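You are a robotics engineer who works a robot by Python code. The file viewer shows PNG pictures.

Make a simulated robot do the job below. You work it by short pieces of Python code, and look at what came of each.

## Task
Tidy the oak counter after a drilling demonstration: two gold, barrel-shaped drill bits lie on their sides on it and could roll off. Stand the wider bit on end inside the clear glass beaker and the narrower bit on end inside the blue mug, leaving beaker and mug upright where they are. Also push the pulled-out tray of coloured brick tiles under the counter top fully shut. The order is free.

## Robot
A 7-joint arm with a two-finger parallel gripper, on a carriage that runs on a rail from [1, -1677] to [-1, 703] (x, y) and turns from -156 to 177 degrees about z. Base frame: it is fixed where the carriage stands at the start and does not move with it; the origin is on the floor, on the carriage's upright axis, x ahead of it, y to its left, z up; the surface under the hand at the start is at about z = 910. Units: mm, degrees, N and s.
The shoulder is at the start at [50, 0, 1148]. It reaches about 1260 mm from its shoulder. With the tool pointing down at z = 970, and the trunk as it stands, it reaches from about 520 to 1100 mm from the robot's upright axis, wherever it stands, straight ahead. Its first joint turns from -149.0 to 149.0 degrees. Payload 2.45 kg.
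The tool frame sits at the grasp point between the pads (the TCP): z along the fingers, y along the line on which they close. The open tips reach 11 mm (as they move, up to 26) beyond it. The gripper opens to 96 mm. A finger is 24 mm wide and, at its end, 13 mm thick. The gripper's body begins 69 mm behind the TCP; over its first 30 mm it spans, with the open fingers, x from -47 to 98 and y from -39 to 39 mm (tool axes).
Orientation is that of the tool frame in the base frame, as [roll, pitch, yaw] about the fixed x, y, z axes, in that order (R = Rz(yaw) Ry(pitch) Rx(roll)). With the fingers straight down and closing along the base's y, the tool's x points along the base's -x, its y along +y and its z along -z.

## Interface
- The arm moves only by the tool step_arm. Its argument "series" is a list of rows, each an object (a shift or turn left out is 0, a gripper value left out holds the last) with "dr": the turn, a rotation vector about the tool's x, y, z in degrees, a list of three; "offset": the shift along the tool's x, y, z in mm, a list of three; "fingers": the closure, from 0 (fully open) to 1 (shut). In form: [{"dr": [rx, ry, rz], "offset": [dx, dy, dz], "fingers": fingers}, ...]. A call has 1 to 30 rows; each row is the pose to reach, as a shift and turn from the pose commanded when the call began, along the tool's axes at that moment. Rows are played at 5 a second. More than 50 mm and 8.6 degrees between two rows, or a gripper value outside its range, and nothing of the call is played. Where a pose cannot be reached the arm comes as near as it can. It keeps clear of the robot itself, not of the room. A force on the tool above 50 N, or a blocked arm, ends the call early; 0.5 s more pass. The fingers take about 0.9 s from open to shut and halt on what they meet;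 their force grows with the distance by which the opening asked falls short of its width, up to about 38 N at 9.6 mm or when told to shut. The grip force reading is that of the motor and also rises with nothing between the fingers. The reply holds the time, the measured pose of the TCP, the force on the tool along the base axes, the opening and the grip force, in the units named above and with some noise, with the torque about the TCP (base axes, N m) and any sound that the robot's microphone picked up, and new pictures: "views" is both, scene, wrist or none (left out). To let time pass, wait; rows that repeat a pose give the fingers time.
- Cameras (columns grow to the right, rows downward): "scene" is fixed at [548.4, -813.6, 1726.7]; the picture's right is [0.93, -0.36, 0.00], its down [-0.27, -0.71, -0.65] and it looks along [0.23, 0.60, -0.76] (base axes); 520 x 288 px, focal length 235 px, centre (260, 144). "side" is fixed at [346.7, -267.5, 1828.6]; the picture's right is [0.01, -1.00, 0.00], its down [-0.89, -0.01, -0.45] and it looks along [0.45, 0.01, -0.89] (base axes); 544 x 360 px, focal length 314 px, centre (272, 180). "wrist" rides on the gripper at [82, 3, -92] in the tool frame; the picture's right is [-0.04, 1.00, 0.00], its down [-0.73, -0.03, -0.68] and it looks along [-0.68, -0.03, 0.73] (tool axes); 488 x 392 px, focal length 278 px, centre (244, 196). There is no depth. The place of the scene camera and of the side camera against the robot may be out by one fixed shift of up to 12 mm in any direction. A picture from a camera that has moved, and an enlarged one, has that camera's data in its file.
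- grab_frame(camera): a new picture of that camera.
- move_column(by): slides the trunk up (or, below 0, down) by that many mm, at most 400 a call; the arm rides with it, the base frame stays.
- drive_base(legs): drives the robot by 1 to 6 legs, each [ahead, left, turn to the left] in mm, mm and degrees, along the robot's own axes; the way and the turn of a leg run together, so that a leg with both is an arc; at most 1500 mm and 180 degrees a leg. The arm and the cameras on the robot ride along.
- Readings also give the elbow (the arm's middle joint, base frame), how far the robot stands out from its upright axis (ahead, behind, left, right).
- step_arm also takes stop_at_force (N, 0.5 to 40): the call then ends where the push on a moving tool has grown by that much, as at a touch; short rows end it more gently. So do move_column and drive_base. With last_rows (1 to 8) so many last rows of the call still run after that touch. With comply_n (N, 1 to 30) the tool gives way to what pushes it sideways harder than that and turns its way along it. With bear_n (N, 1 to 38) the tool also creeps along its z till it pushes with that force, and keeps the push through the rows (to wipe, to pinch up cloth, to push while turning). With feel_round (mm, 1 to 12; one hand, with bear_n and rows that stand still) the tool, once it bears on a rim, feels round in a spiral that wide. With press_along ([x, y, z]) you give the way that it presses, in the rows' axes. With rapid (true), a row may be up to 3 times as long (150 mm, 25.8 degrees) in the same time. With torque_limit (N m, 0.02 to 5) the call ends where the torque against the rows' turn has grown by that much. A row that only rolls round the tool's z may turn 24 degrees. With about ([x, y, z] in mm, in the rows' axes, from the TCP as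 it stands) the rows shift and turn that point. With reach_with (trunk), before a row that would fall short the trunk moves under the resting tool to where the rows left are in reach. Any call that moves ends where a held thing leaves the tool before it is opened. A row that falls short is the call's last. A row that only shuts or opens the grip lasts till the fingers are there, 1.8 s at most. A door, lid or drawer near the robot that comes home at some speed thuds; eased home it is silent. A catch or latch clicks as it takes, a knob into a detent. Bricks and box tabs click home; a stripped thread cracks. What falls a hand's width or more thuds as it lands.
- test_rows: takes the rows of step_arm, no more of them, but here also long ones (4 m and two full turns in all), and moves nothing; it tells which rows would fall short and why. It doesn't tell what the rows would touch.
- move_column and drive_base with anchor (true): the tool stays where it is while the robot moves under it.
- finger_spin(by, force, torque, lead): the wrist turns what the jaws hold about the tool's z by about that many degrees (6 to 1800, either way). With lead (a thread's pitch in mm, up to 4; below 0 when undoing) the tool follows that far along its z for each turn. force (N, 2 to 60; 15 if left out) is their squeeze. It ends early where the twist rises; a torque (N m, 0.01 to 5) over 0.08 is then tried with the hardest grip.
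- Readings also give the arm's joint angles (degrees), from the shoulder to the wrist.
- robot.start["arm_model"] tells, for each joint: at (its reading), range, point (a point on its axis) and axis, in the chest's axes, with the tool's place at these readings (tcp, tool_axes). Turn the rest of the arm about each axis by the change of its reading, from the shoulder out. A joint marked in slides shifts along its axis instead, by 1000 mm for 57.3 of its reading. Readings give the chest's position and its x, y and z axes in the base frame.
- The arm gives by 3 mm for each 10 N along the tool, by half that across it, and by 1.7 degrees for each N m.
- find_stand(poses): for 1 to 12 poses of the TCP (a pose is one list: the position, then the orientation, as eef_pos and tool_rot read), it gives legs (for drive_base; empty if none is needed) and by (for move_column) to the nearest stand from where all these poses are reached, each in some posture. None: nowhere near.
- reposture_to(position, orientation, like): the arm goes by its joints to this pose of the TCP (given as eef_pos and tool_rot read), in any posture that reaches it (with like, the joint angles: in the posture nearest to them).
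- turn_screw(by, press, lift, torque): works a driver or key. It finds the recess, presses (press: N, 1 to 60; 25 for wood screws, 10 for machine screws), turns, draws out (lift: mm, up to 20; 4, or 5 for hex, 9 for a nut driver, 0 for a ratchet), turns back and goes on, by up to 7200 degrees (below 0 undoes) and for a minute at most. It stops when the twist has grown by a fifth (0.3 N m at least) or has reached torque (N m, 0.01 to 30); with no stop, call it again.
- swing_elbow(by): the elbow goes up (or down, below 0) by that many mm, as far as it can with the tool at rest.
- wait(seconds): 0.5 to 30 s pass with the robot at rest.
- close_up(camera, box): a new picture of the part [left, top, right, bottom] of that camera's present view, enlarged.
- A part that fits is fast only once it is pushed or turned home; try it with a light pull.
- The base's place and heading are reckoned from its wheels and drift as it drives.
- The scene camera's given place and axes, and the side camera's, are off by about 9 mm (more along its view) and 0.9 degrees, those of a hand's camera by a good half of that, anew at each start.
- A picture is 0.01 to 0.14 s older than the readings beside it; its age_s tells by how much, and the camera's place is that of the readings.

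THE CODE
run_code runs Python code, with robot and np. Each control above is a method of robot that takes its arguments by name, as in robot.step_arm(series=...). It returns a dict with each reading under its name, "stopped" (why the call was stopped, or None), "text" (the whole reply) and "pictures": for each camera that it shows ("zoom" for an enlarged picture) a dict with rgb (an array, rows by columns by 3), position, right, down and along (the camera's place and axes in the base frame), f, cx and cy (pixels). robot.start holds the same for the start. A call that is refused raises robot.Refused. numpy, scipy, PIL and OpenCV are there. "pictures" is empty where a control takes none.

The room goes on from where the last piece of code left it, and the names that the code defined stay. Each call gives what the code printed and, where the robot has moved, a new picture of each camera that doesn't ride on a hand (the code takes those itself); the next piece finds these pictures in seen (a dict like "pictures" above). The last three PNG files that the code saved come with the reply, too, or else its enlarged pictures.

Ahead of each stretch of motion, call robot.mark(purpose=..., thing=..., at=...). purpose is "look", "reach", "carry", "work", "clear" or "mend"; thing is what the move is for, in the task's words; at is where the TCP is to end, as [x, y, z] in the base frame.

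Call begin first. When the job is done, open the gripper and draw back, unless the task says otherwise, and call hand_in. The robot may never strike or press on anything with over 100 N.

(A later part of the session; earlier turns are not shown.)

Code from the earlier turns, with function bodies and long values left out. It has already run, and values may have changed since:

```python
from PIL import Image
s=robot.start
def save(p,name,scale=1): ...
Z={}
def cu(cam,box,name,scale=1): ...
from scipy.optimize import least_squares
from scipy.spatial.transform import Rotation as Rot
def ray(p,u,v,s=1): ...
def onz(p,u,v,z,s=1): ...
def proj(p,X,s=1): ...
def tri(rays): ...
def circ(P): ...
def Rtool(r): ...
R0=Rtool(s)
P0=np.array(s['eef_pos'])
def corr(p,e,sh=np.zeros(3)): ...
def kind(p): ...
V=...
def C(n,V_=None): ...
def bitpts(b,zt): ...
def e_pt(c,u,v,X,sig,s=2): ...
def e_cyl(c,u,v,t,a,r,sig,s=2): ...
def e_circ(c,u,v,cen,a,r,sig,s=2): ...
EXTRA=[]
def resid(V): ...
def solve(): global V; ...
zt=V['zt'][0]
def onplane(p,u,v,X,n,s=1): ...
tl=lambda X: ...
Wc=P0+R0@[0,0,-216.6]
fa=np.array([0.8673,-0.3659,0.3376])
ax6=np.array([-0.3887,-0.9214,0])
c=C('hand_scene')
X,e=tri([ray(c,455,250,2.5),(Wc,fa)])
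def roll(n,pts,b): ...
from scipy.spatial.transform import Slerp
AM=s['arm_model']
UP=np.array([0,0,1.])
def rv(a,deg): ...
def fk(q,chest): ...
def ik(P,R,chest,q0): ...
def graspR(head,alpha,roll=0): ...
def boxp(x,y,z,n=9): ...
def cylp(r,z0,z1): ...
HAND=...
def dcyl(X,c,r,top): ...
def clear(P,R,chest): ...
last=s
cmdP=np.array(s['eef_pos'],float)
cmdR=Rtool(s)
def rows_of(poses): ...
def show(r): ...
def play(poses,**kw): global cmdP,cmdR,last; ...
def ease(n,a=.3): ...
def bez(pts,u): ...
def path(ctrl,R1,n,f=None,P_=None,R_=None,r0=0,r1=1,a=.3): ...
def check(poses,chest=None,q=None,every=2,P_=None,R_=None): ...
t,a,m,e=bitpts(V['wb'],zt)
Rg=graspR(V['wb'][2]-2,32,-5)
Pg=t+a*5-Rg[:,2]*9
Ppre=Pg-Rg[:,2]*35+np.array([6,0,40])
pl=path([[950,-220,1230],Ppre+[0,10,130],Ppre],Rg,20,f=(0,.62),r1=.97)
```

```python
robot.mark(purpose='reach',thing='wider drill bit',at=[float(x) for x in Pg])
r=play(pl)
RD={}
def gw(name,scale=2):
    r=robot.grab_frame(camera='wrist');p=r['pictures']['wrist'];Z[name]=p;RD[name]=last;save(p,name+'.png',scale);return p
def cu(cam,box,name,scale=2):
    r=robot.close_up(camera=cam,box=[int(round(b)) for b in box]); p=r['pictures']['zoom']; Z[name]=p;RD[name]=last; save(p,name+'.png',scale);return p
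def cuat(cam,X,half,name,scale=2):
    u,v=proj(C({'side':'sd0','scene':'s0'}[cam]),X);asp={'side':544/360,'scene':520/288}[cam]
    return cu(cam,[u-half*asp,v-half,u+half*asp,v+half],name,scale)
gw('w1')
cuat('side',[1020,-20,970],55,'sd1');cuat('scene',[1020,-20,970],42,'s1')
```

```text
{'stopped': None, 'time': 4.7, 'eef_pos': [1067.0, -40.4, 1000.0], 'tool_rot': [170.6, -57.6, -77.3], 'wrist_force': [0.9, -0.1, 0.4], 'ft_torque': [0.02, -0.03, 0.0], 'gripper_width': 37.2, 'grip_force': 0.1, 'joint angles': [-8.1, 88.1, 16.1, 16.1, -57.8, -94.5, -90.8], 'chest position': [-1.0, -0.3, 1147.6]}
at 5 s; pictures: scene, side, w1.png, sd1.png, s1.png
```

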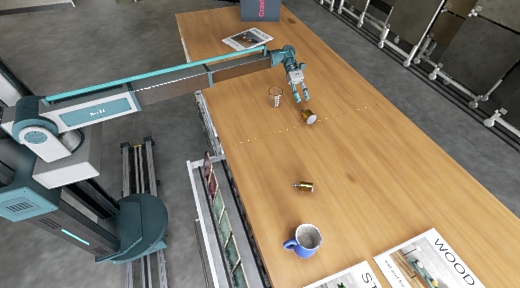

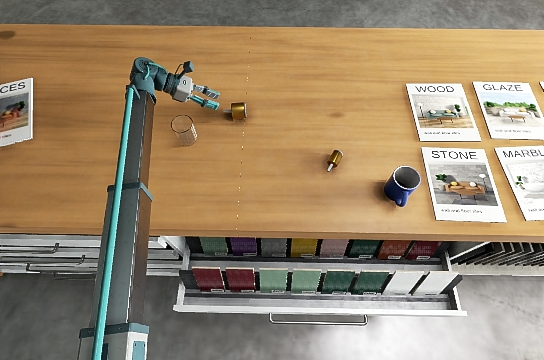

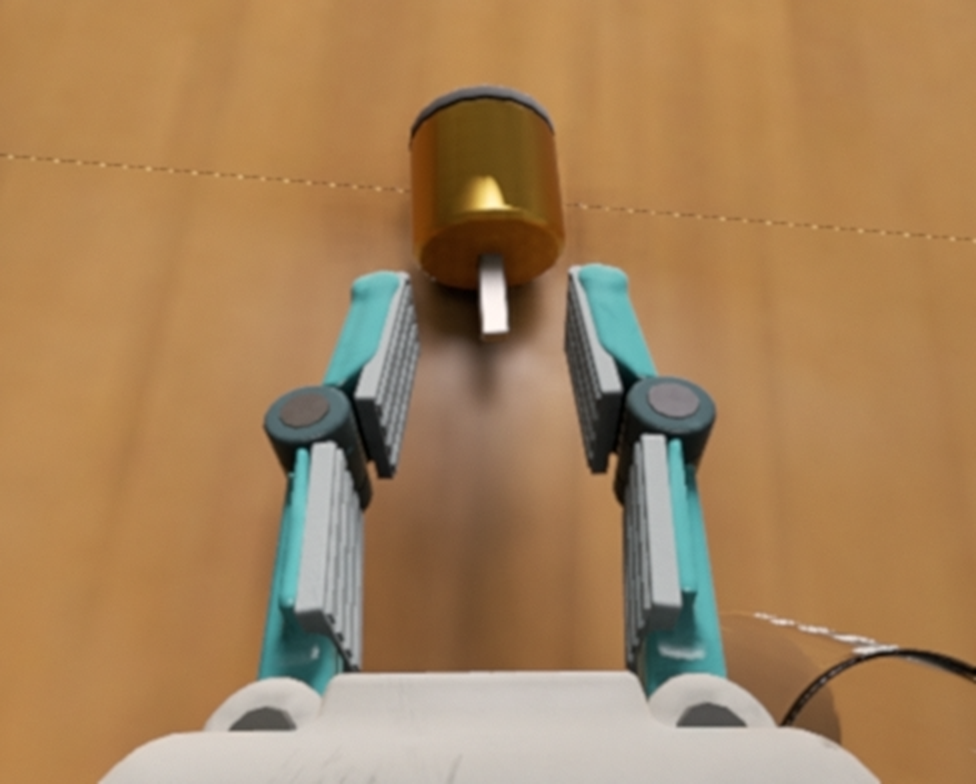

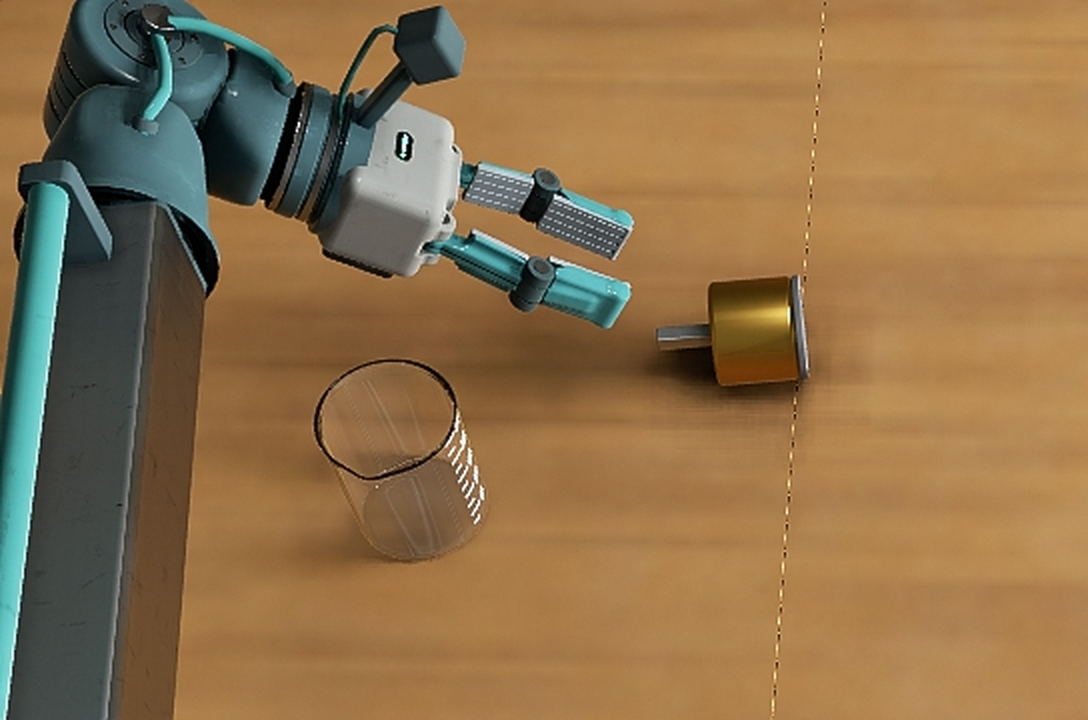

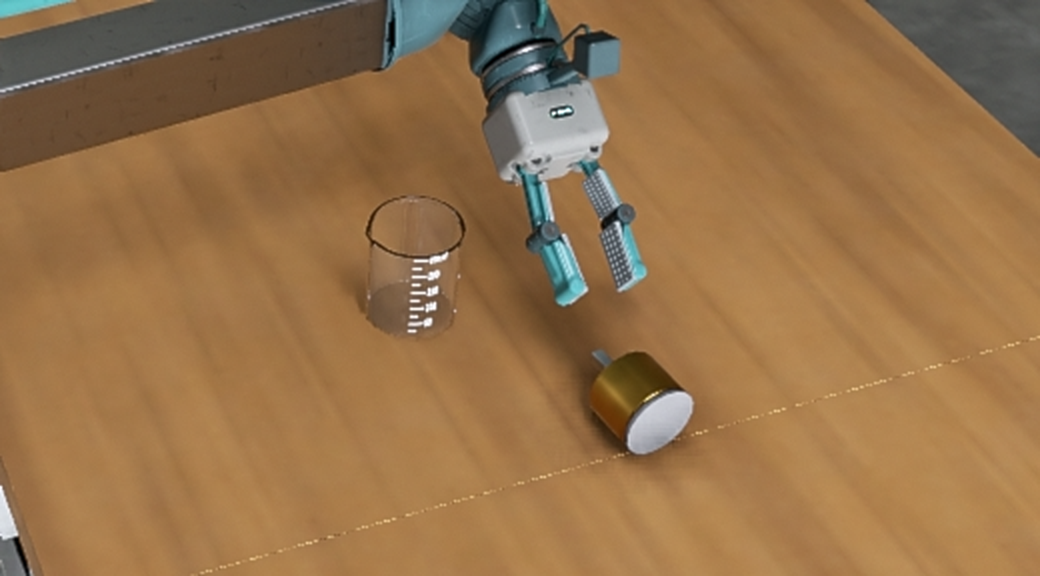

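```python
cu('wrist',[140,35,350,205],'w1a');cu('wrist',[360,280,488,383],'w1b')
cuat('side',[1065,-50,980],22,'sd1a')
```

```text
at 5 s; pictures: w1a.png, w1b.png, sd1a.png
```

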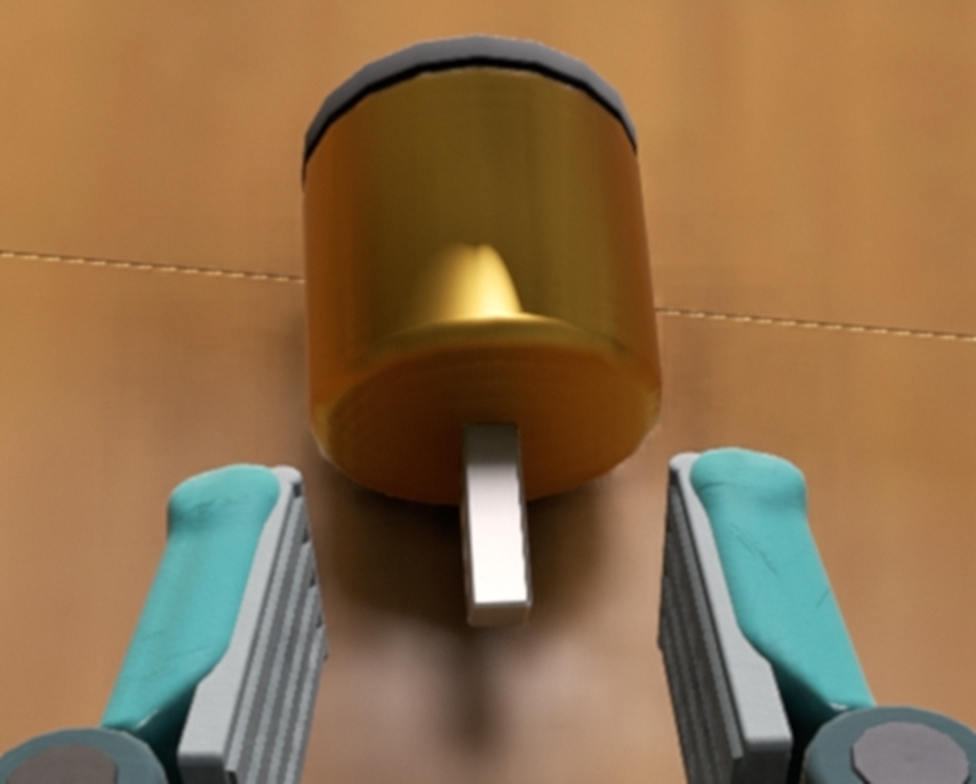

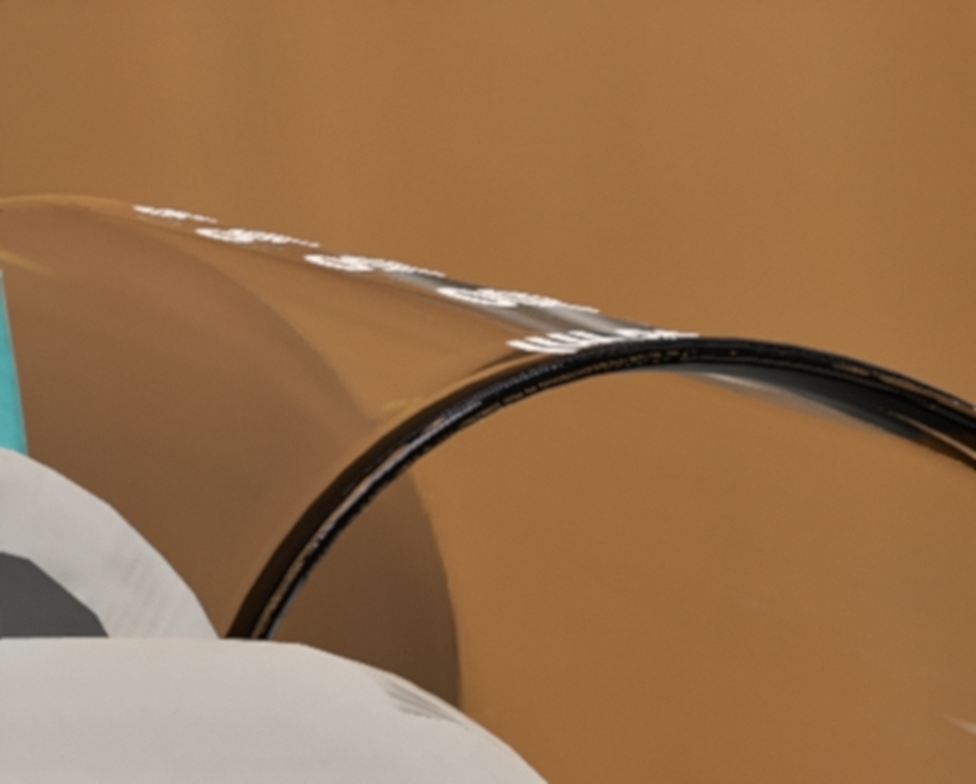

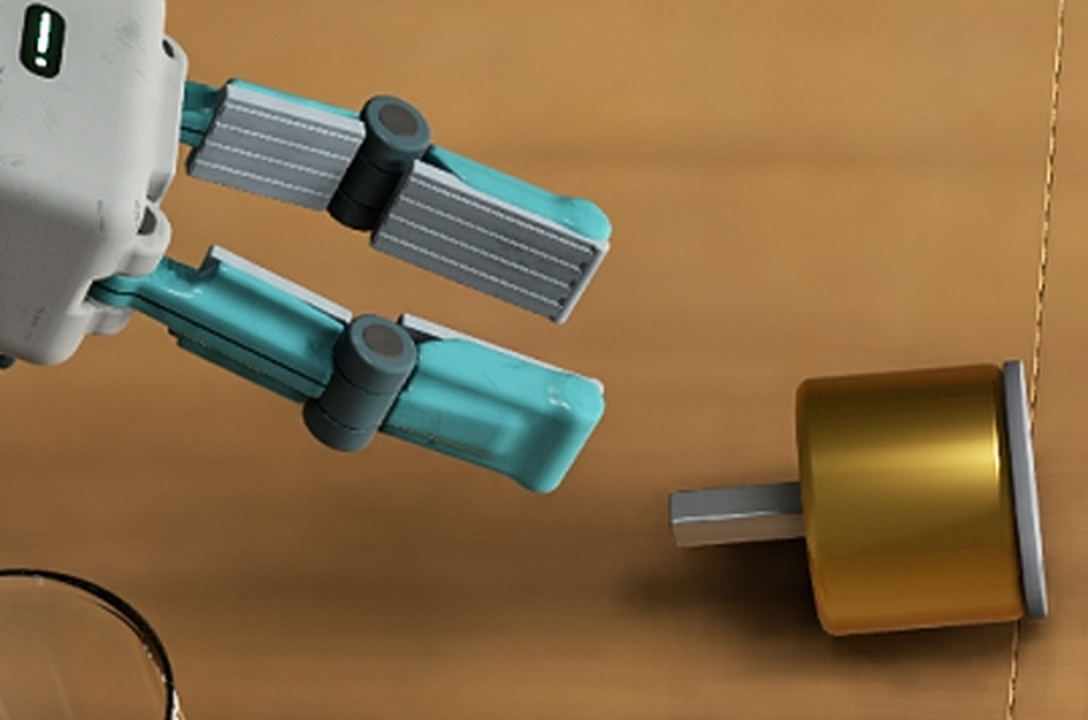

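```python
cuat('scene',[1065,-70,975],21,'s1a')
for n in('w0','w1','w1a','w1b'):
    rr=RD.get(n,s);R=Rtool(rr);print(n,R.T@(Z[n]['position']-rr['eef_pos']),R.T@Z[n]['along']*100,R.T@Z[n]['right']*100)
r=robot.grab_frame(camera='wrist');print(r.keys());print(r['text'])
```

```text
w0 [ 82.86   3.56 -94.15] [-68.07  -2.83  73.2 ] [-4.   99.92  0.14]
w1 [ 81.22   4.89 -93.06] [-67.73  -2.76  73.52] [-3.91 99.93  0.14]
w1a [ 81.22   4.89 -93.06] [-67.73  -2.76  73.52] [-3.91 99.93  0.14]
w1b [ 81.22   4.89 -93.06] [-67.73  -2.76  73.52] [-3.91 99.93  0.14]
dict_keys(['stopped', 'text', 'taken', 'pictures'])
taken
at 5 s; pictures: s1a.png
```

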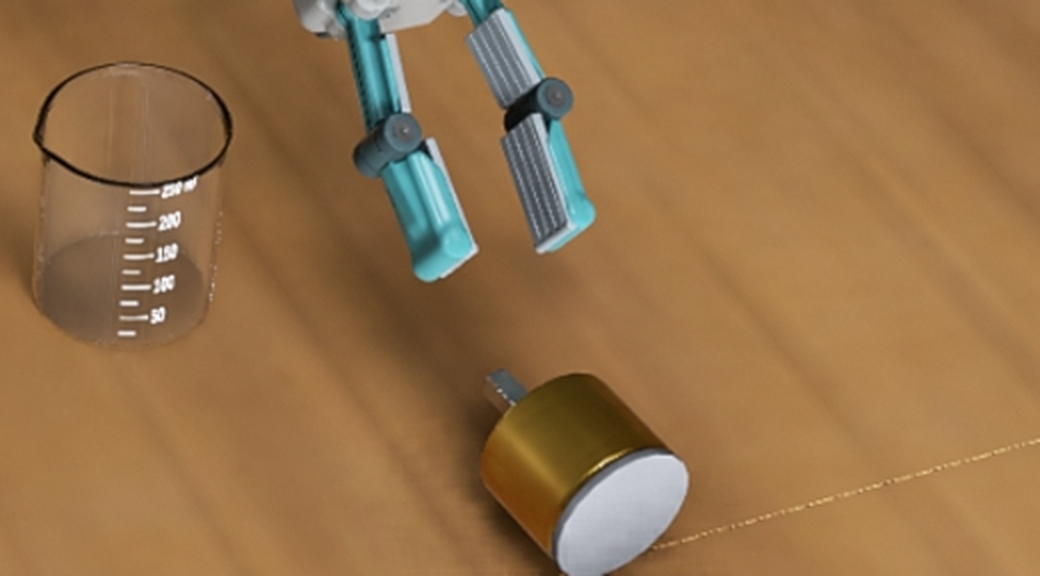

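```python
print(cmdP,last['eef_pos'],cmdR.T@(Z['w1']['position']-cmdP),np.degrees(Rot.from_matrix(cmdR.T@Rtool(last)).as_rotvec()))
camM=lambda p:np.c_[p['right'],p['down'],p['along']]
Mm=Rot.from_matrix([R0.T@camM(Z['w0']),Rtool(last).T@camM(Z['w1']),cmdR.T@camM(Z['w1'])]).mean().as_matrix();om=np.array([82,3.4,-92.4])
def fixcam(names,P,R):
    for n in names:
        Z[n]=dict(Z[n]);Z[n].setdefault('raw',(Z[n]['position'],camM(Z[n])));Z[n]['position']=P+R@om;Z[n]['right'],Z[n]['down'],Z[n]['along']=(R@Mm).T
def bestpose(n):
    pc,Mc=Z[n].get('raw',(Z[n]['position'],camM(Z[n])))
    R=Rot.from_matrix([Mc@Mm.T,Rtool(last),cmdR]).mean().as_matrix()
    A=np.array([pc-R@om,last['eef_pos'],cmdP]);print('pose candidates',A.tolist());return A.mean(0),R
P0=np.mean([s['eef_pos'],[848.2,-337.4,1242.0],Z['w0']['position']-R0@om],0)
fixcam(['w0','nb_w0','fL_w0','fR_w0'],P0,R0)
P1,R1=bestpose('w1');fixcam(['w1','w1a','w1b'],P1,R1)
V['f1']=np.array([18.6,14.5])
def ex1(V,c):
    r=[];w,z1,w2,z2,xk,yk,zk=V['fing'];g,dz=V['f1'];zt=V['zt'][0];r+=[(g-18.5)/.4,(dz-14.5)/.7]
    T=lambda x,y,z:P1+R1@np.array([x,y,z+dz]);k=yk-48+g
    for n,u,v,X in[('w1a',301,467,(w,-g,z1)),('w1a',670,455,(w,g,z1)),('w1a',329,652,(-w,-g,z1)),('w1a',657,640,(-w,g,z1)),('w1',305,408,(xk,-k,zk)),('w1',673,399,(xk,k,zk))]: r+=e_pt(c(n),u,v,T(*X),.5)
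    for n,u,v,X in[('sd1a',609,245,(w,-g,z1)),('sd1a',561,325,(-w,-g,z1)),('sd1a',398,121,(xk,-k,zk)),('sd1a',384,340,(xk,k,zk)),('s1a',556,98,(xk,-k,zk)),('s1a',404,131,(xk,k,zk)),('s1a',538,254,(-w,-g,z1))]: r+=e_pt(c(n),u,v,T(*X),.8)
    t,a,m,e=bitpts(V['wb'],zt);R_=V['wb'][3]
    r+=e_pt(c('w1a'),499,603,t+UP*4.1,.5)+e_pt(c('w1a'),491,424,m+UP*4.1,.5)+e_pt(c('s1a'),496,372,t+UP*4.1,1)
    for u,v in[(303,200),(309,400),(640,180),(660,380)]: r+=e_cyl(c('w1a'),u,v,t,a,R_,.4)
    for u,v in[(480,35),(370,64),(590,65)]: r+=e_circ(c('w1a'),u,v,e,a,R_,.5)
    b=V['bk']
    for u,v in[(252,630),(330,515),(450,412),(600,360),(720,351),(850,378),(960,422)]: r+=e_circ(c('w1b'),u,v,np.array([b[0],b[1],zt+b[2]]),UP,b[3],.6)
    r+=e_cyl(c('w1b'),120,202,np.array([b[0],b[1],zt]),UP,b[4],.6)
    return r
EXTRA.append(ex1);solve()
```

```text
[1067.21  -38.51  997.66] [1067.0, -40.4, 1000.0] [ 84.26   5.31 -92.61] [-0.16 -0.07  0.08]
pose candidates [[1065.485005797955, -39.67184053944344, 999.8529141955337], [1067.0, -40.4, 1000.0], [1067.2111304282378, -38.51258250692823, 997.6606514859737]]
side [-1.15  1.21 14.2   0.15 -0.24 -0.1 ] +- [3.63 3.23 4.38 0.11 0.13 0.1 ]
scene [-0.38 -3.86  5.81 -1.02  0.57 -0.31] +- [3.18 3.43 4.64 0.07 0.07 0.12]
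wrist [ 0.19 -0.28  4.8  -0.05 -0.31 -0.06] +- [0.34 0.49 0.56 0.1  0.13 0.11]
sh [ 1.93  6.   -3.79] +- [3.19 3.48 4.04]
fing [ 12.14  10.73  11.53 -32.08  12.73  60.67 -35.22] +- [0.17 0.5  0.34 0.64 0.4  0.31 0.64]
zt [908.38] +- [0.67]
bk [971.59  45.39  79.28  34.67  34.64] +- [0.47 0.63 0.61 0.22 0.46]
mug [ 778.44 -640.33   95.34   39.43] +- [1.01 1.22 1.04 0.21]
nb [ 836.79 -429.04  -28.37   17.27   29.06   49.24] +- [0.68 0.77 0.32 0.14 0.75 0.7 ]
wb [1063.86  -73.89  -83.06   27.18   29.43   48.98] +- [0.36 0.63 0.35 0.17 0.63 0.58]
f1 [18.77 15.02] +- [0.2  0.34]
rms 0.581583094656681 max 2.3197333687317645 43 248
at 5 s; pictures: none, as the robot has not moved
```

```python
def bestpose(n):
    pc,Mc=Z[n].get('raw',(Z[n]['position'],camM(Z[n])))
    R=Rot.from_matrix([Mc@Mm.T,Rtool(last)]).mean().as_matrix()
    A=np.array([pc-R@om,last['eef_pos']]);print('pose',A.round(1).tolist(),'cmd',cmdP);return A.mean(0),R
P1,R1=bestpose('w1');fixcam(['w1','w1a','w1b'],P1,R1);solve()
zt=V['zt'][0];t,a,m,e=bitpts(V['wb'],zt)
Rg=graspR(V['wb'][2]-2,32,-5);Pg=t+a*4.5-Rg[:,2]*9+np.cross(UP,a)*1.5
print(Pg,clear(Pg,Rg,np.array(last['chest position'])))
pl=path([Pg-Rg[:,2]*22+[2,0,6],Pg],Rg,8,f=(.62,.72),a=.45);check(pl)
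if clear(Pg,Rg,np.array(last['chest position']))['bk'][0]>=9:
    robot.mark(purpose='reach',thing='wider drill bit',at=[float(x) for x in Pg])
    play(pl);gw('w2');cuat('side',[1030,-30,950],40,'sd2');cuat('scene',[1030,-30,960],30,'s2');bestpose('w2')
```

```text
pose [[1065.4, -39.7, 999.9], [1067.0, -40.4, 1000.0]] cmd [1067.21  -38.51  997.66]
side [-1.    1.12 14.69  0.17 -0.25 -0.09] +- [3.62 3.23 4.45 0.11 0.13 0.1 ]
scene [-0.44 -3.81  6.67 -0.99  0.57 -0.3 ] +- [3.19 3.44 4.7  0.07 0.07 0.12]
wrist [ 0.21 -0.29  4.86 -0.06 -0.32 -0.06] +- [0.33 0.49 0.57 0.1  0.13 0.11]
sh [ 2.05  6.02 -4.12] +- [3.2  3.48 4.09]
fing [ 12.13  10.71  11.52 -32.06  12.72  60.64 -35.2 ] +- [0.17 0.51 0.34 0.64 0.4  0.31 0.65]
zt [909.29] +- [0.67]
bk [971.41  44.85  79.15  34.61  34.57] +- [0.47 0.63 0.61 0.22 0.46]
mug [ 778.34 -639.78   95.09   39.36] +- [1.01 1.21 1.04 0.21]
nb [ 836.68 -428.85  -28.39   17.23   29.     49.16] +- [0.68 0.76 0.32 0.14 0.75 0.7 ]
wb [1063.48  -74.35  -83.09   27.15   29.38   48.89] +- [0.36 0.63 0.35 0.17 0.63 0.58]
f1 [18.76 14.99] +- [0.2  0.34]
rms 0.5734772434946221 max 2.276877045106307 43 248
[1065.27  -70.99  941.19] {'bk': (12, 24), 'mug': (605, 629), 'table': 31}
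0 [1067.  -40.  995.] [ -8.  88.  16.  16. -58. -94. -91.] {'bk': (26, 80), 'mug': (642, 653), 'table': 84}
2 [1067.  -48.  975.] [ -8.  87.  16.  16. -58. -93. -90.] {'bk': (17, 61), 'mug': (631, 646), 'table': 65}
4 [1066.  -60.  954.] [ -7.  86.  16.  16. -58. -92. -89.] {'bk': (13, 39), 'mug': (617, 637), 'table': 44}
6 [1065.  -70.  943.] [ -6.  85.  16.  16. -58. -91. -89.] {'bk': (12, 26), 'mug': (607, 630), 'table': 32}
7 [1065.  -71.  941.] [ -6.  85.  16.  16. -58. -91. -89.] {'bk': (12, 24), 'mug': (605, 629), 'table': 31}
max step 12.6 0.0
{'stopped': None, 'time': 6.6, 'eef_pos': [1065.7, -72.5, 941.6], 'tool_rot': [170.6, -57.6, -77.2], 'wrist_force': [-0.2, 0.2, 0.0], 'ft_torque': [0.01, 0.01, 0.02], 'gripper_width': 27.4, 'grip_force': 0.1, 'joint angles': [-6.3, 84.9, 16.0, 16.0, -57.8, -91.2, -89.1], 'chest position': [-1.0, -0.3, 1147.6]}
pose [[1063.8, -71.1, 942.2], [1065.7, -72.5, 941.6]] cmd [1065.27  -70.99  941.19]
at 7 s; pictures: scene, side, w2.png, sd2.png, s2.png
```

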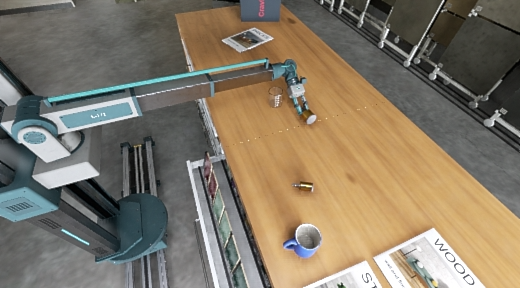

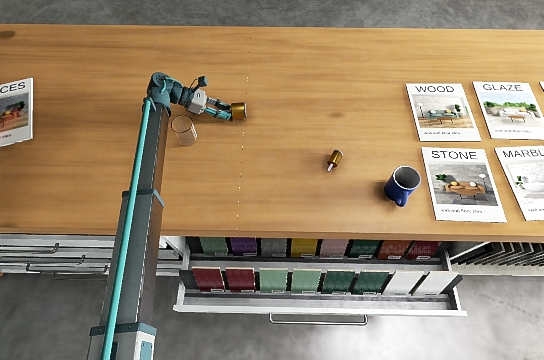

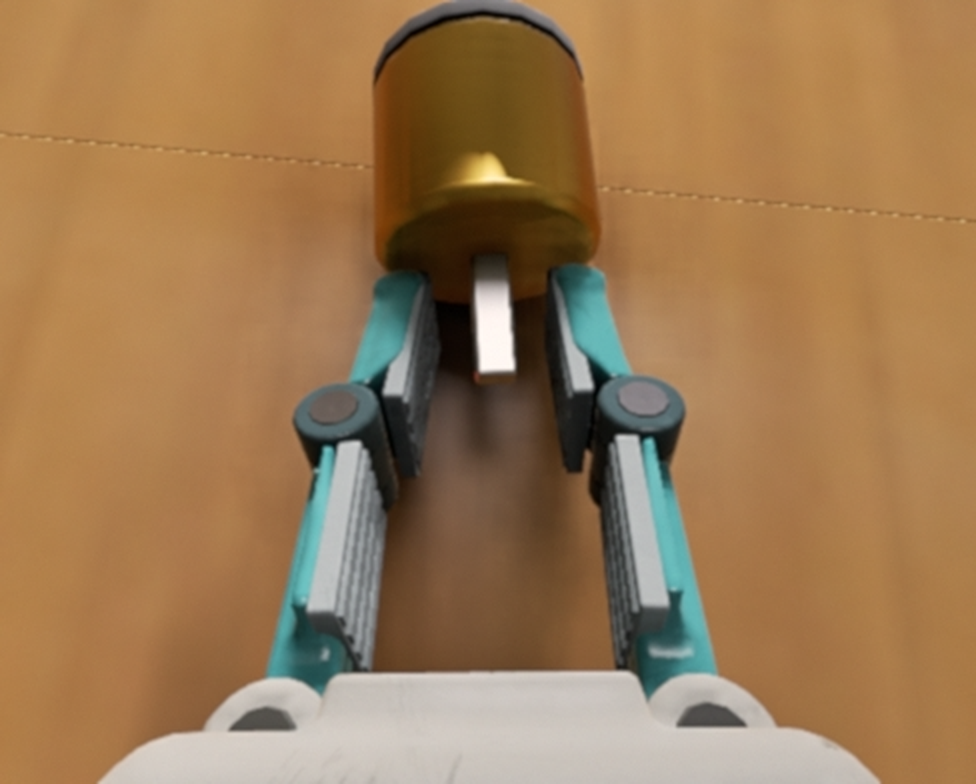

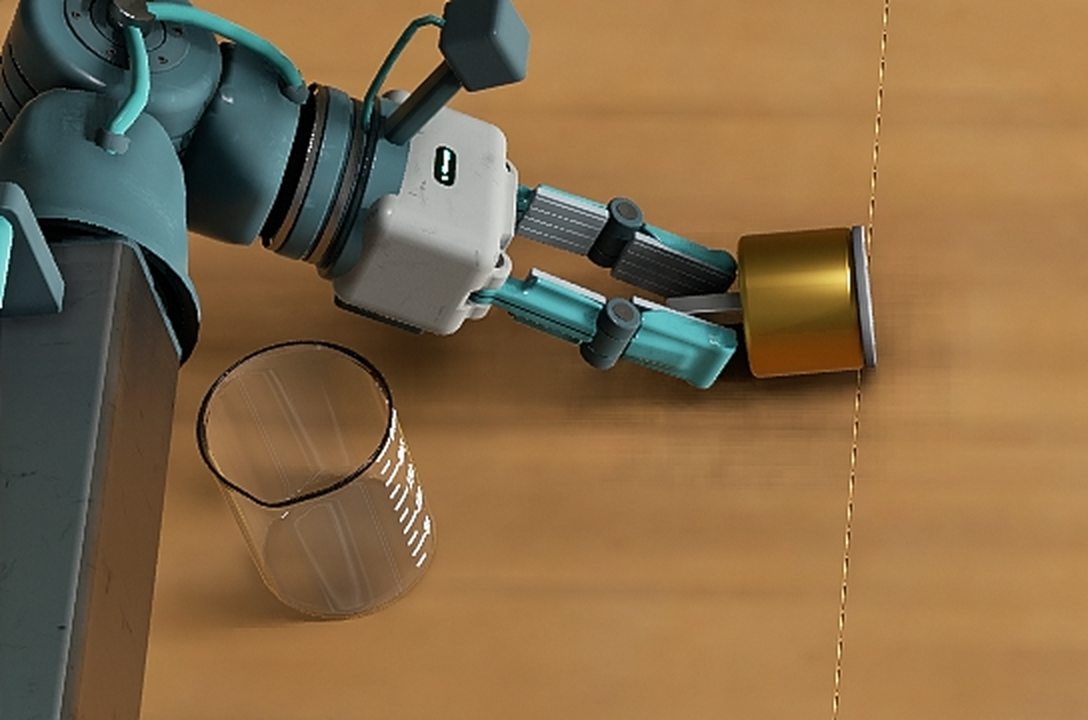

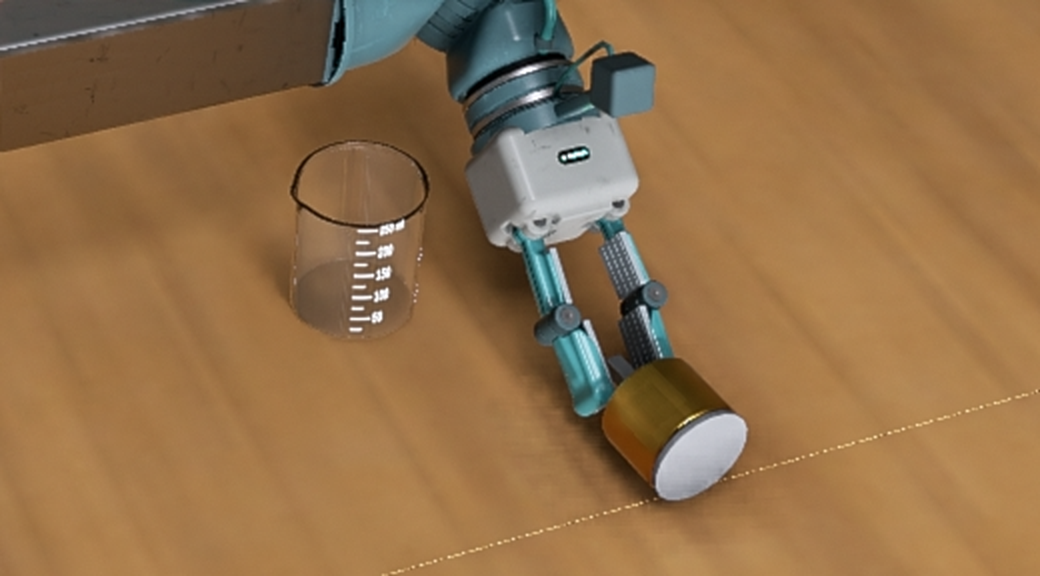

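```python
play([(cmdP,cmdR,1.0)]);gw('w3');cuat('side',[1060,-90,940],22,'sd3')
P3,R3=bestpose('w3')
def placeR(lean,alpha):
    L=np.array([np.cos(np.radians(lean)),np.sin(np.radians(lean)),0]);al=np.radians(alpha)
    z=-UP*np.cos(al)-L*np.sin(al);x=-UP*np.sin(al)+L*np.cos(al);return np.c_[x,np.cross(z,x),z]
print('tip in tool',R3.T@(t-P3),'end',R3.T@(e-P3),'axis',R3.T@a)
chest=np.array(last['chest position'])
def occl(P,R,X,cam):
    o=C(cam)['position'];d=(X-o)/np.linalg.norm(X-o);W=P+R@[0,0,-216.6];L=W+np.outer(np.linspace(0,1,100),chest+[50,0,0]-W)
    return round(min(np.linalg.norm(np.cross(L-o,d),axis=1).min()-45,np.linalg.norm(np.cross(P+HAND@R.T-o,d),axis=1).min()))
b=V['bk'];rim=np.array([b[0],b[1],zt+b[2]])
for lean in(-140,-120,-105,-85,-60,-40,-20):
    R=placeR(lean,32);P=rim+UP*15-R@(R3.T@(e-P3));print(lean,ik(P,R,chest,last['joint angles']).round(1),occl(P,R,rim,'sd0'),occl(P,R,rim,'s0'),occl(P-UP*90,R,rim-UP*40,'sd0'),occl(P-UP*90,R,rim-UP*40,'s0'))
```

```text
{'stopped': None, 'time': 7.6, 'eef_pos': [1065.8, -72.9, 941.4], 'tool_rot': [170.6, -57.6, -77.2], 'wrist_force': [-0.3, -1.1, -0.6], 'ft_torque': [0.0, 0.0, 0.02], 'gripper_width': 9.4, 'grip_force': 38.2, 'joint angles': [-6.3, 84.9, 16.0, 16.0, -57.8, -91.2, -89.1], 'chest position': [-1.0, -0.3, 1147.6]}
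pose [[1063.8, -71.5, 942.0], [1065.8, -72.9, 941.4]] cmd [1065.27  -70.99  941.19]
tip in tool [-3.49  1.05  4.55] end [38.23 -1.77 70.71] axis [ 0.53 -0.04  0.85]
-140 [  2.1  98.2  10.8  10.8  21.6 -74.5 -43.5] -20 42 -38 22
-120 [  3.8  97.9  11.8  11.8  28.6 -83.4 -63.5] -41 3 -30 3
-105 [  4.5  97.6  12.6  12.6  31.4 -91.  -77.1] -38 9 -21 7
-85 [   4.6   97.3   13.8   13.8   32.2 -101.3  -94.2] -35 52 -20 19
-60 [   3.5   96.9   15.2   15.2   28.7 -113.1 -115.8] -41 75 -33 42
-40 [   1.9   96.7   16.1   16.1   22.4 -120.9 -134.4] -24 96 -37 60
-20 [  -0.1   96.6   16.7   16.7   13.1 -126.3 -154.9] 0 112 -12 73
at 8 s; pictures: scene, side, w3.png, sd3.png
```

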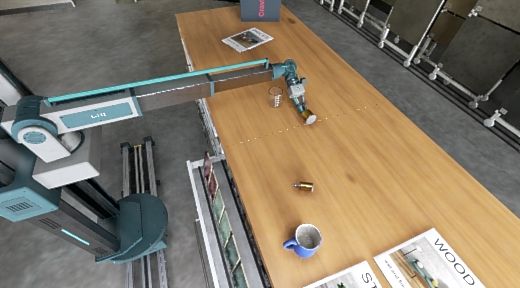

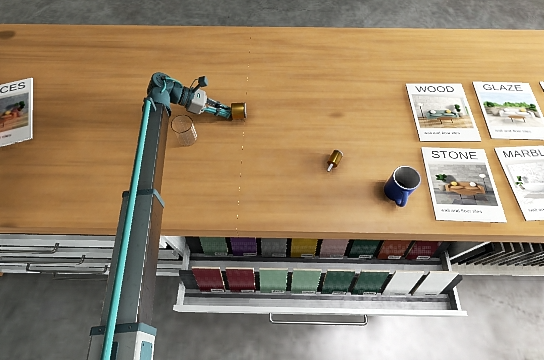

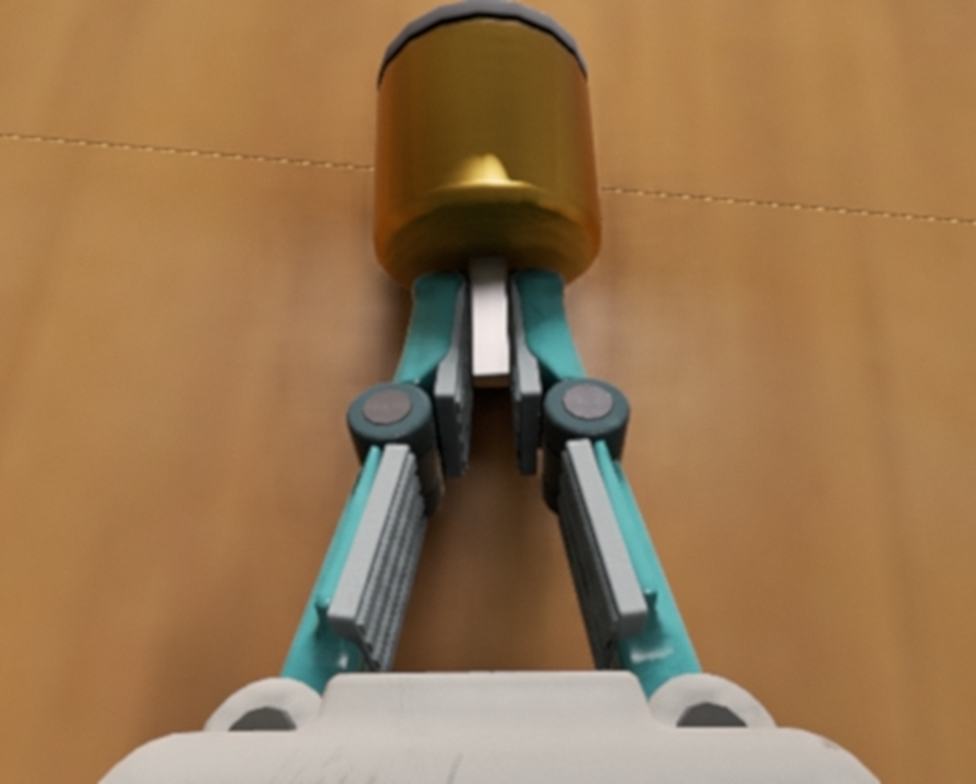

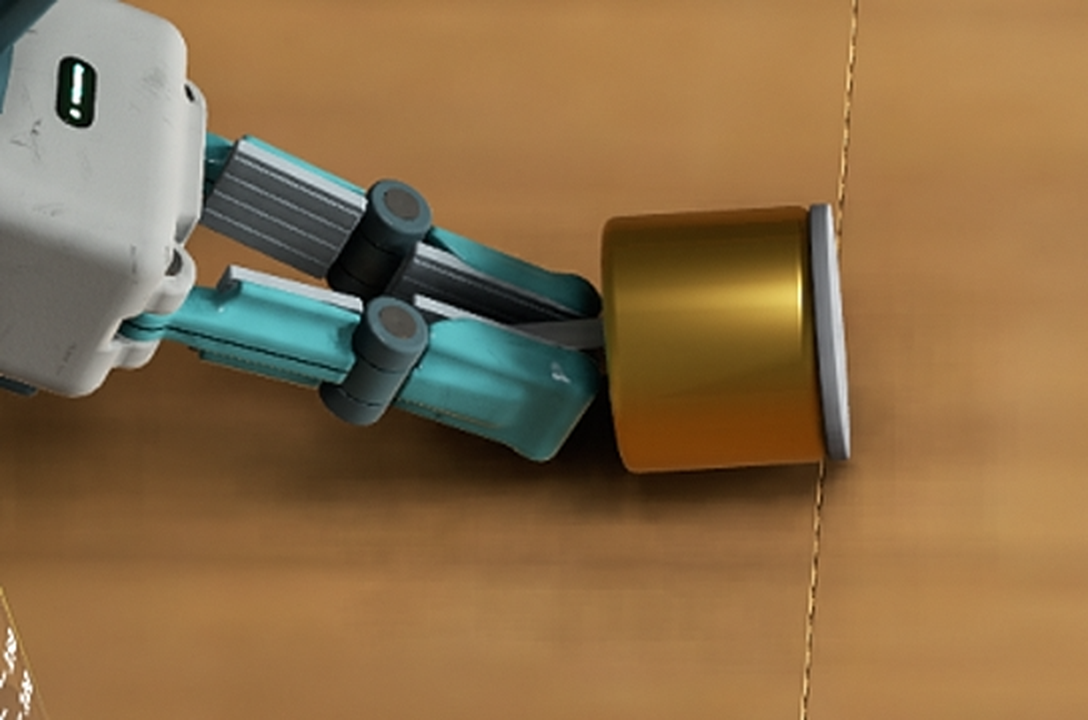

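```python
al=np.radians(32);aT=np.array([np.sin(al),0,np.cos(al)]);tT=np.array([-3.5,0,4.3]);eT=tT+aT*78.3
def bitcloud(eT,aT,r,L=49):
    e1=np.cross(aT,[0,1,0]);e1/=np.linalg.norm(e1);e2=np.cross(aT,e1)
    return np.array([eT-aT*l+r*(np.cos(t)*e1+np.sin(t)*e2) for t in np.linspace(0,6.28,24) for l in np.linspace(0,L,4)])
BC=bitcloud(eT,aT,27.3)
Rp=placeR(-85,32);Pa=rim+UP*14-Rp@eT
pl=path([cmdP+[3,0,110],Pa+[25,-30,60],Pa],Rp,19,r0=.06,r1=.95)
check(pl)
cl=[(round((P+BC@R.T)[:,2].min()-zt),round(dcyl(P+BC@R.T,rim[:2],37,rim[2]+2))) for P,R,f in pl];print(cl)
tr=robot.test_rows(series=rows_of(pl))['text'];print(tr)
if min(c[1] for c in cl)>=10 and min(c[0] for c in cl)>=0 and 'every row' in tr:
    robot.mark(purpose='carry',thing='wider drill bit into the glass beaker',at=[float(x) for x in Pa-UP*90])
    play(pl);gw('w4');cuat('side',rim+UP*30,36,'sd4');cuat('scene',rim+UP*30,28,'s4');P4,R4=bestpose('w4')
```

```text
0 [1065.  -71.  944.] [ -6.  85.  16.  16. -58. -91. -89.] {'bk': (12, 27), 'mug': (605, 629), 'table': 34}
2 [1065.  -70.  967.] [ -6.  87.  16.  16. -56. -92. -91.] {'bk': (19, 52), 'mug': (605, 630), 'table': 60}
4 [1059.  -63. 1003.] [ -5.  91.  16.  16. -44. -93. -94.] {'bk': (48, 115), 'mug': (592, 624), 'table': 115}
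6 [1048.  -49. 1040.] [ -4.  94.  16.  16. -31. -96. -96.] {'bk': (94, 174), 'mug': (580, 619), 'table': 171}
8 [1033.  -32. 1070.] [ -2.  97.  15.  15. -17. -99. -97.] {'bk': (139, 219), 'mug': (571, 612), 'table': 219}
10 [1016.  -12. 1091.] [  -0.   99.   15.   15.   -3. -101.  -97.] {'bk': (171, 248), 'mug': (562, 600), 'table': 250}
12 [ 999.    8. 1101.] [   2.  100.   15.   15.   10. -102.  -95.] {'bk': (182, 260), 'mug': (553, 582), 'table': 247}
14 [ 984.   25. 1099.] [   4.   99.   14.   14.   24. -102.  -94.] {'bk': (167, 253), 'mug': (543, 557), 'table': 217}
16 [ 975.   36. 1088.] [   5.   98.   14.   14.   32. -102.  -94.] {'bk': (145, 236), 'mug': (536, 536), 'table': 188}
18 [ 972.   40. 1083.] [   5.   97.   14.   14.   32. -101.  -94.] {'bk': (138, 230), 'mug': (536, 537), 'table': 183}
max step 20.5 6.8
[(3, 127), (11, 127), (23, 125), (32, 121), (43, 113), (54, 102), (65, 90), (74, 78), (83, 69), (91, 62), (97, 51), (102, 35), (105, 25), (106, 25), (105, 24), (103, 22), (99, 18), (95, 14), (93, 12)]
every row is in reach
{'stopped': None, 'time': 11.9, 'eef_pos': [971.5, 39.1, 1083.4], 'tool_rot': [-179.7, 31.9, -84.7], 'wrist_force': [-0.3, 0.4, -1.0], 'ft_torque': [-0.01, 0.0, -0.03], 'gripper_width': 9.4, 'grip_force': 38.0, 'joint angles': [4.6, 97.3, 13.8, 13.8, 32.1, -101.1, -94.6], 'chest position': [-0.9, -0.3, 1147.6]}
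pose [[971.1, 39.7, 1084.1], [971.5, 39.1, 1083.4]] cmd [ 971.87   39.62 1082.53]
at 12 s; pictures: scene, side, w4.png, sd4.png, s4.png
```

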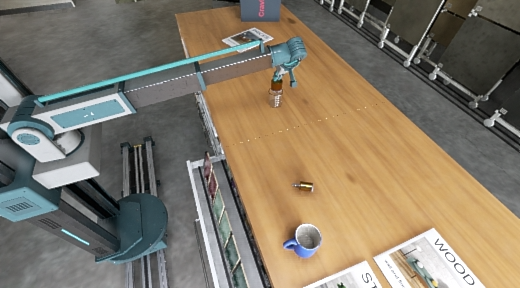

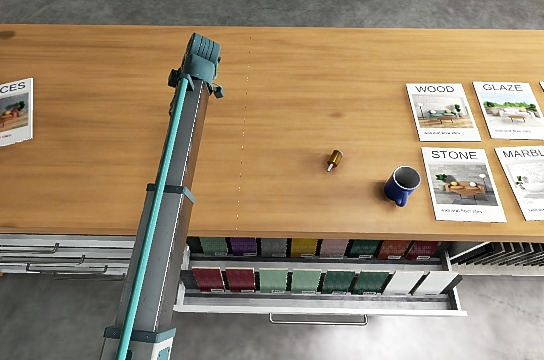

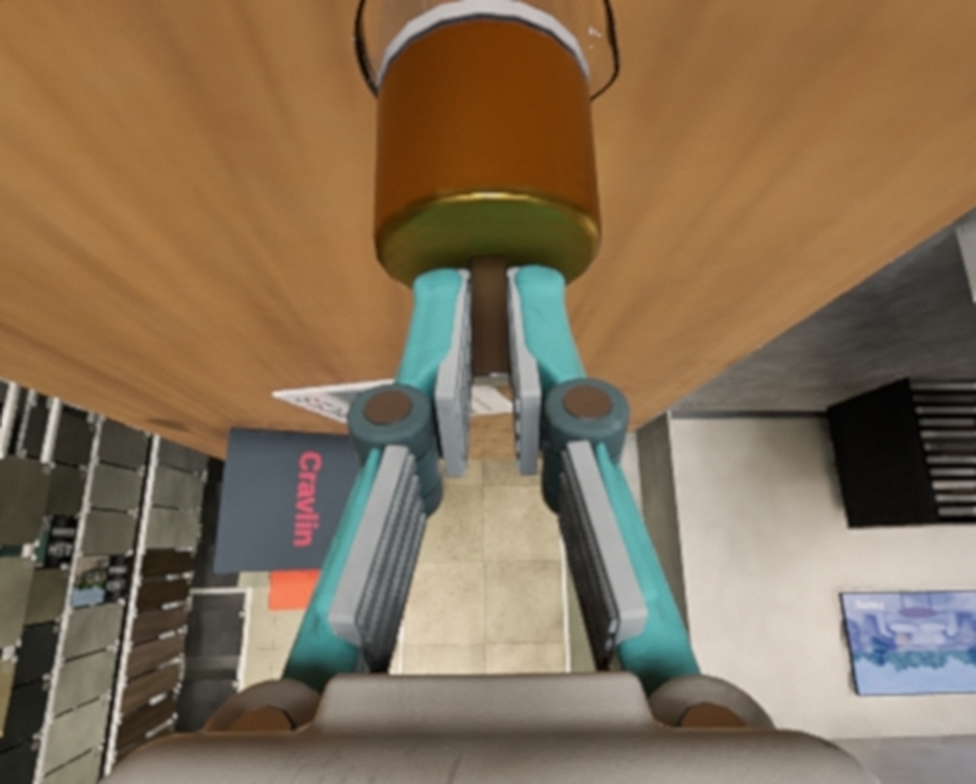

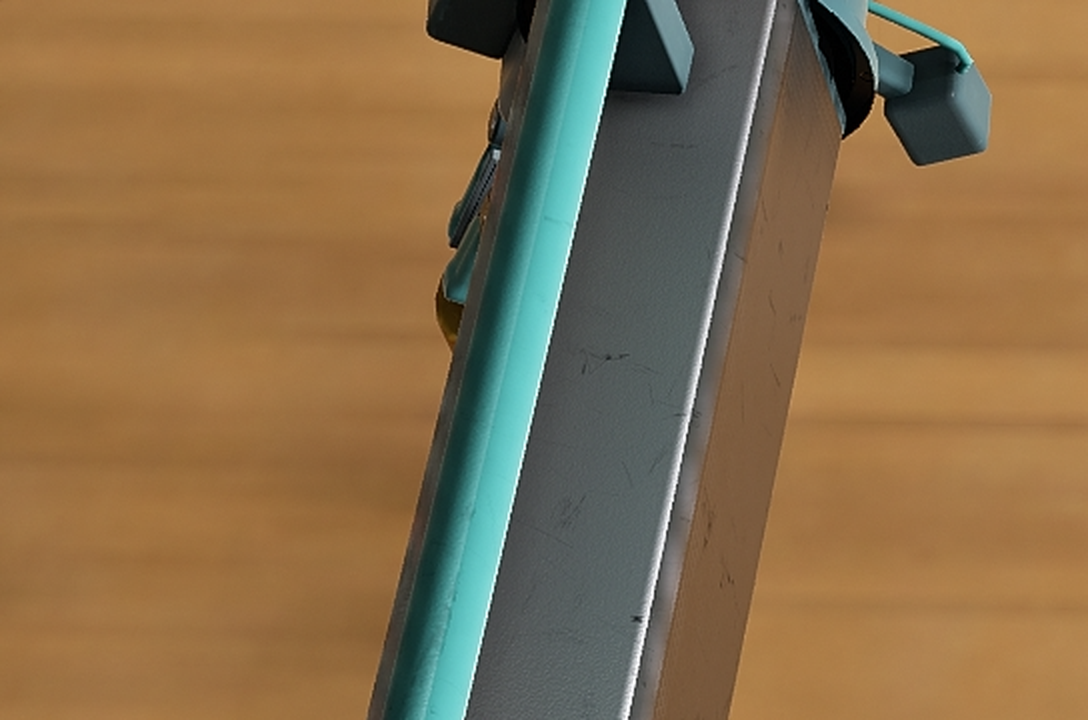

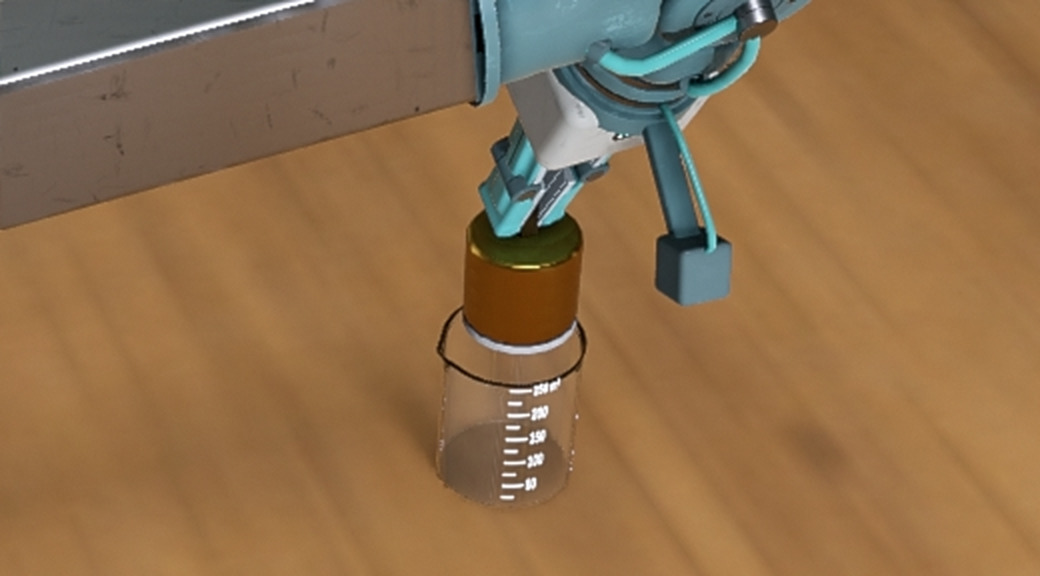

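```python
from PIL import ImageDraw
def ring(c,a,r,n=48):
    e1=np.cross(a,[.3,.9,.1]);e1/=np.linalg.norm(e1);e2=np.cross(a,e1);th=np.linspace(0,2*np.pi,n,endpoint=False);return c+r*(np.outer(np.cos(th),e1)+np.outer(np.sin(th),e2))
def overlay(n,sets,scale=2):
    im=Image.fromarray(np.asarray(Z[n]['rgb']).astype(np.uint8));im=im.resize((im.width*scale,im.height*scale),Image.LANCZOS);d=ImageDraw.Draw(im)
    for X,col in sets:
        for u,v in proj(C(n),np.atleast_2d(X),scale): d.ellipse([u-1.5,v-1.5,u+1.5,v+1.5],fill=col)
    im.save(n+'.png')
cu('wrist',[155,0,335,145],'w4a');fixcam(['w4','w4a'],P4,R4);cuat('scene',rim+UP*10,19,'s4a')
E=P4+R4@eT;A=R4@aT;print(E,A,rim)
sets=[(ring(rim,UP,V['bk'][3]),'lime'),(ring(E,A,27.15),'red'),(ring(E-A*48,A,27),'cyan')]
for n in('w4a','s4a','sd4'):overlay(n,sets)
```

```text
[ 971.22   44.52 1003.66] [ 0. -0. -1.] [971.41  44.85 988.44]
at 12 s; pictures: w4a.png, s4a.png, sd4.png
```

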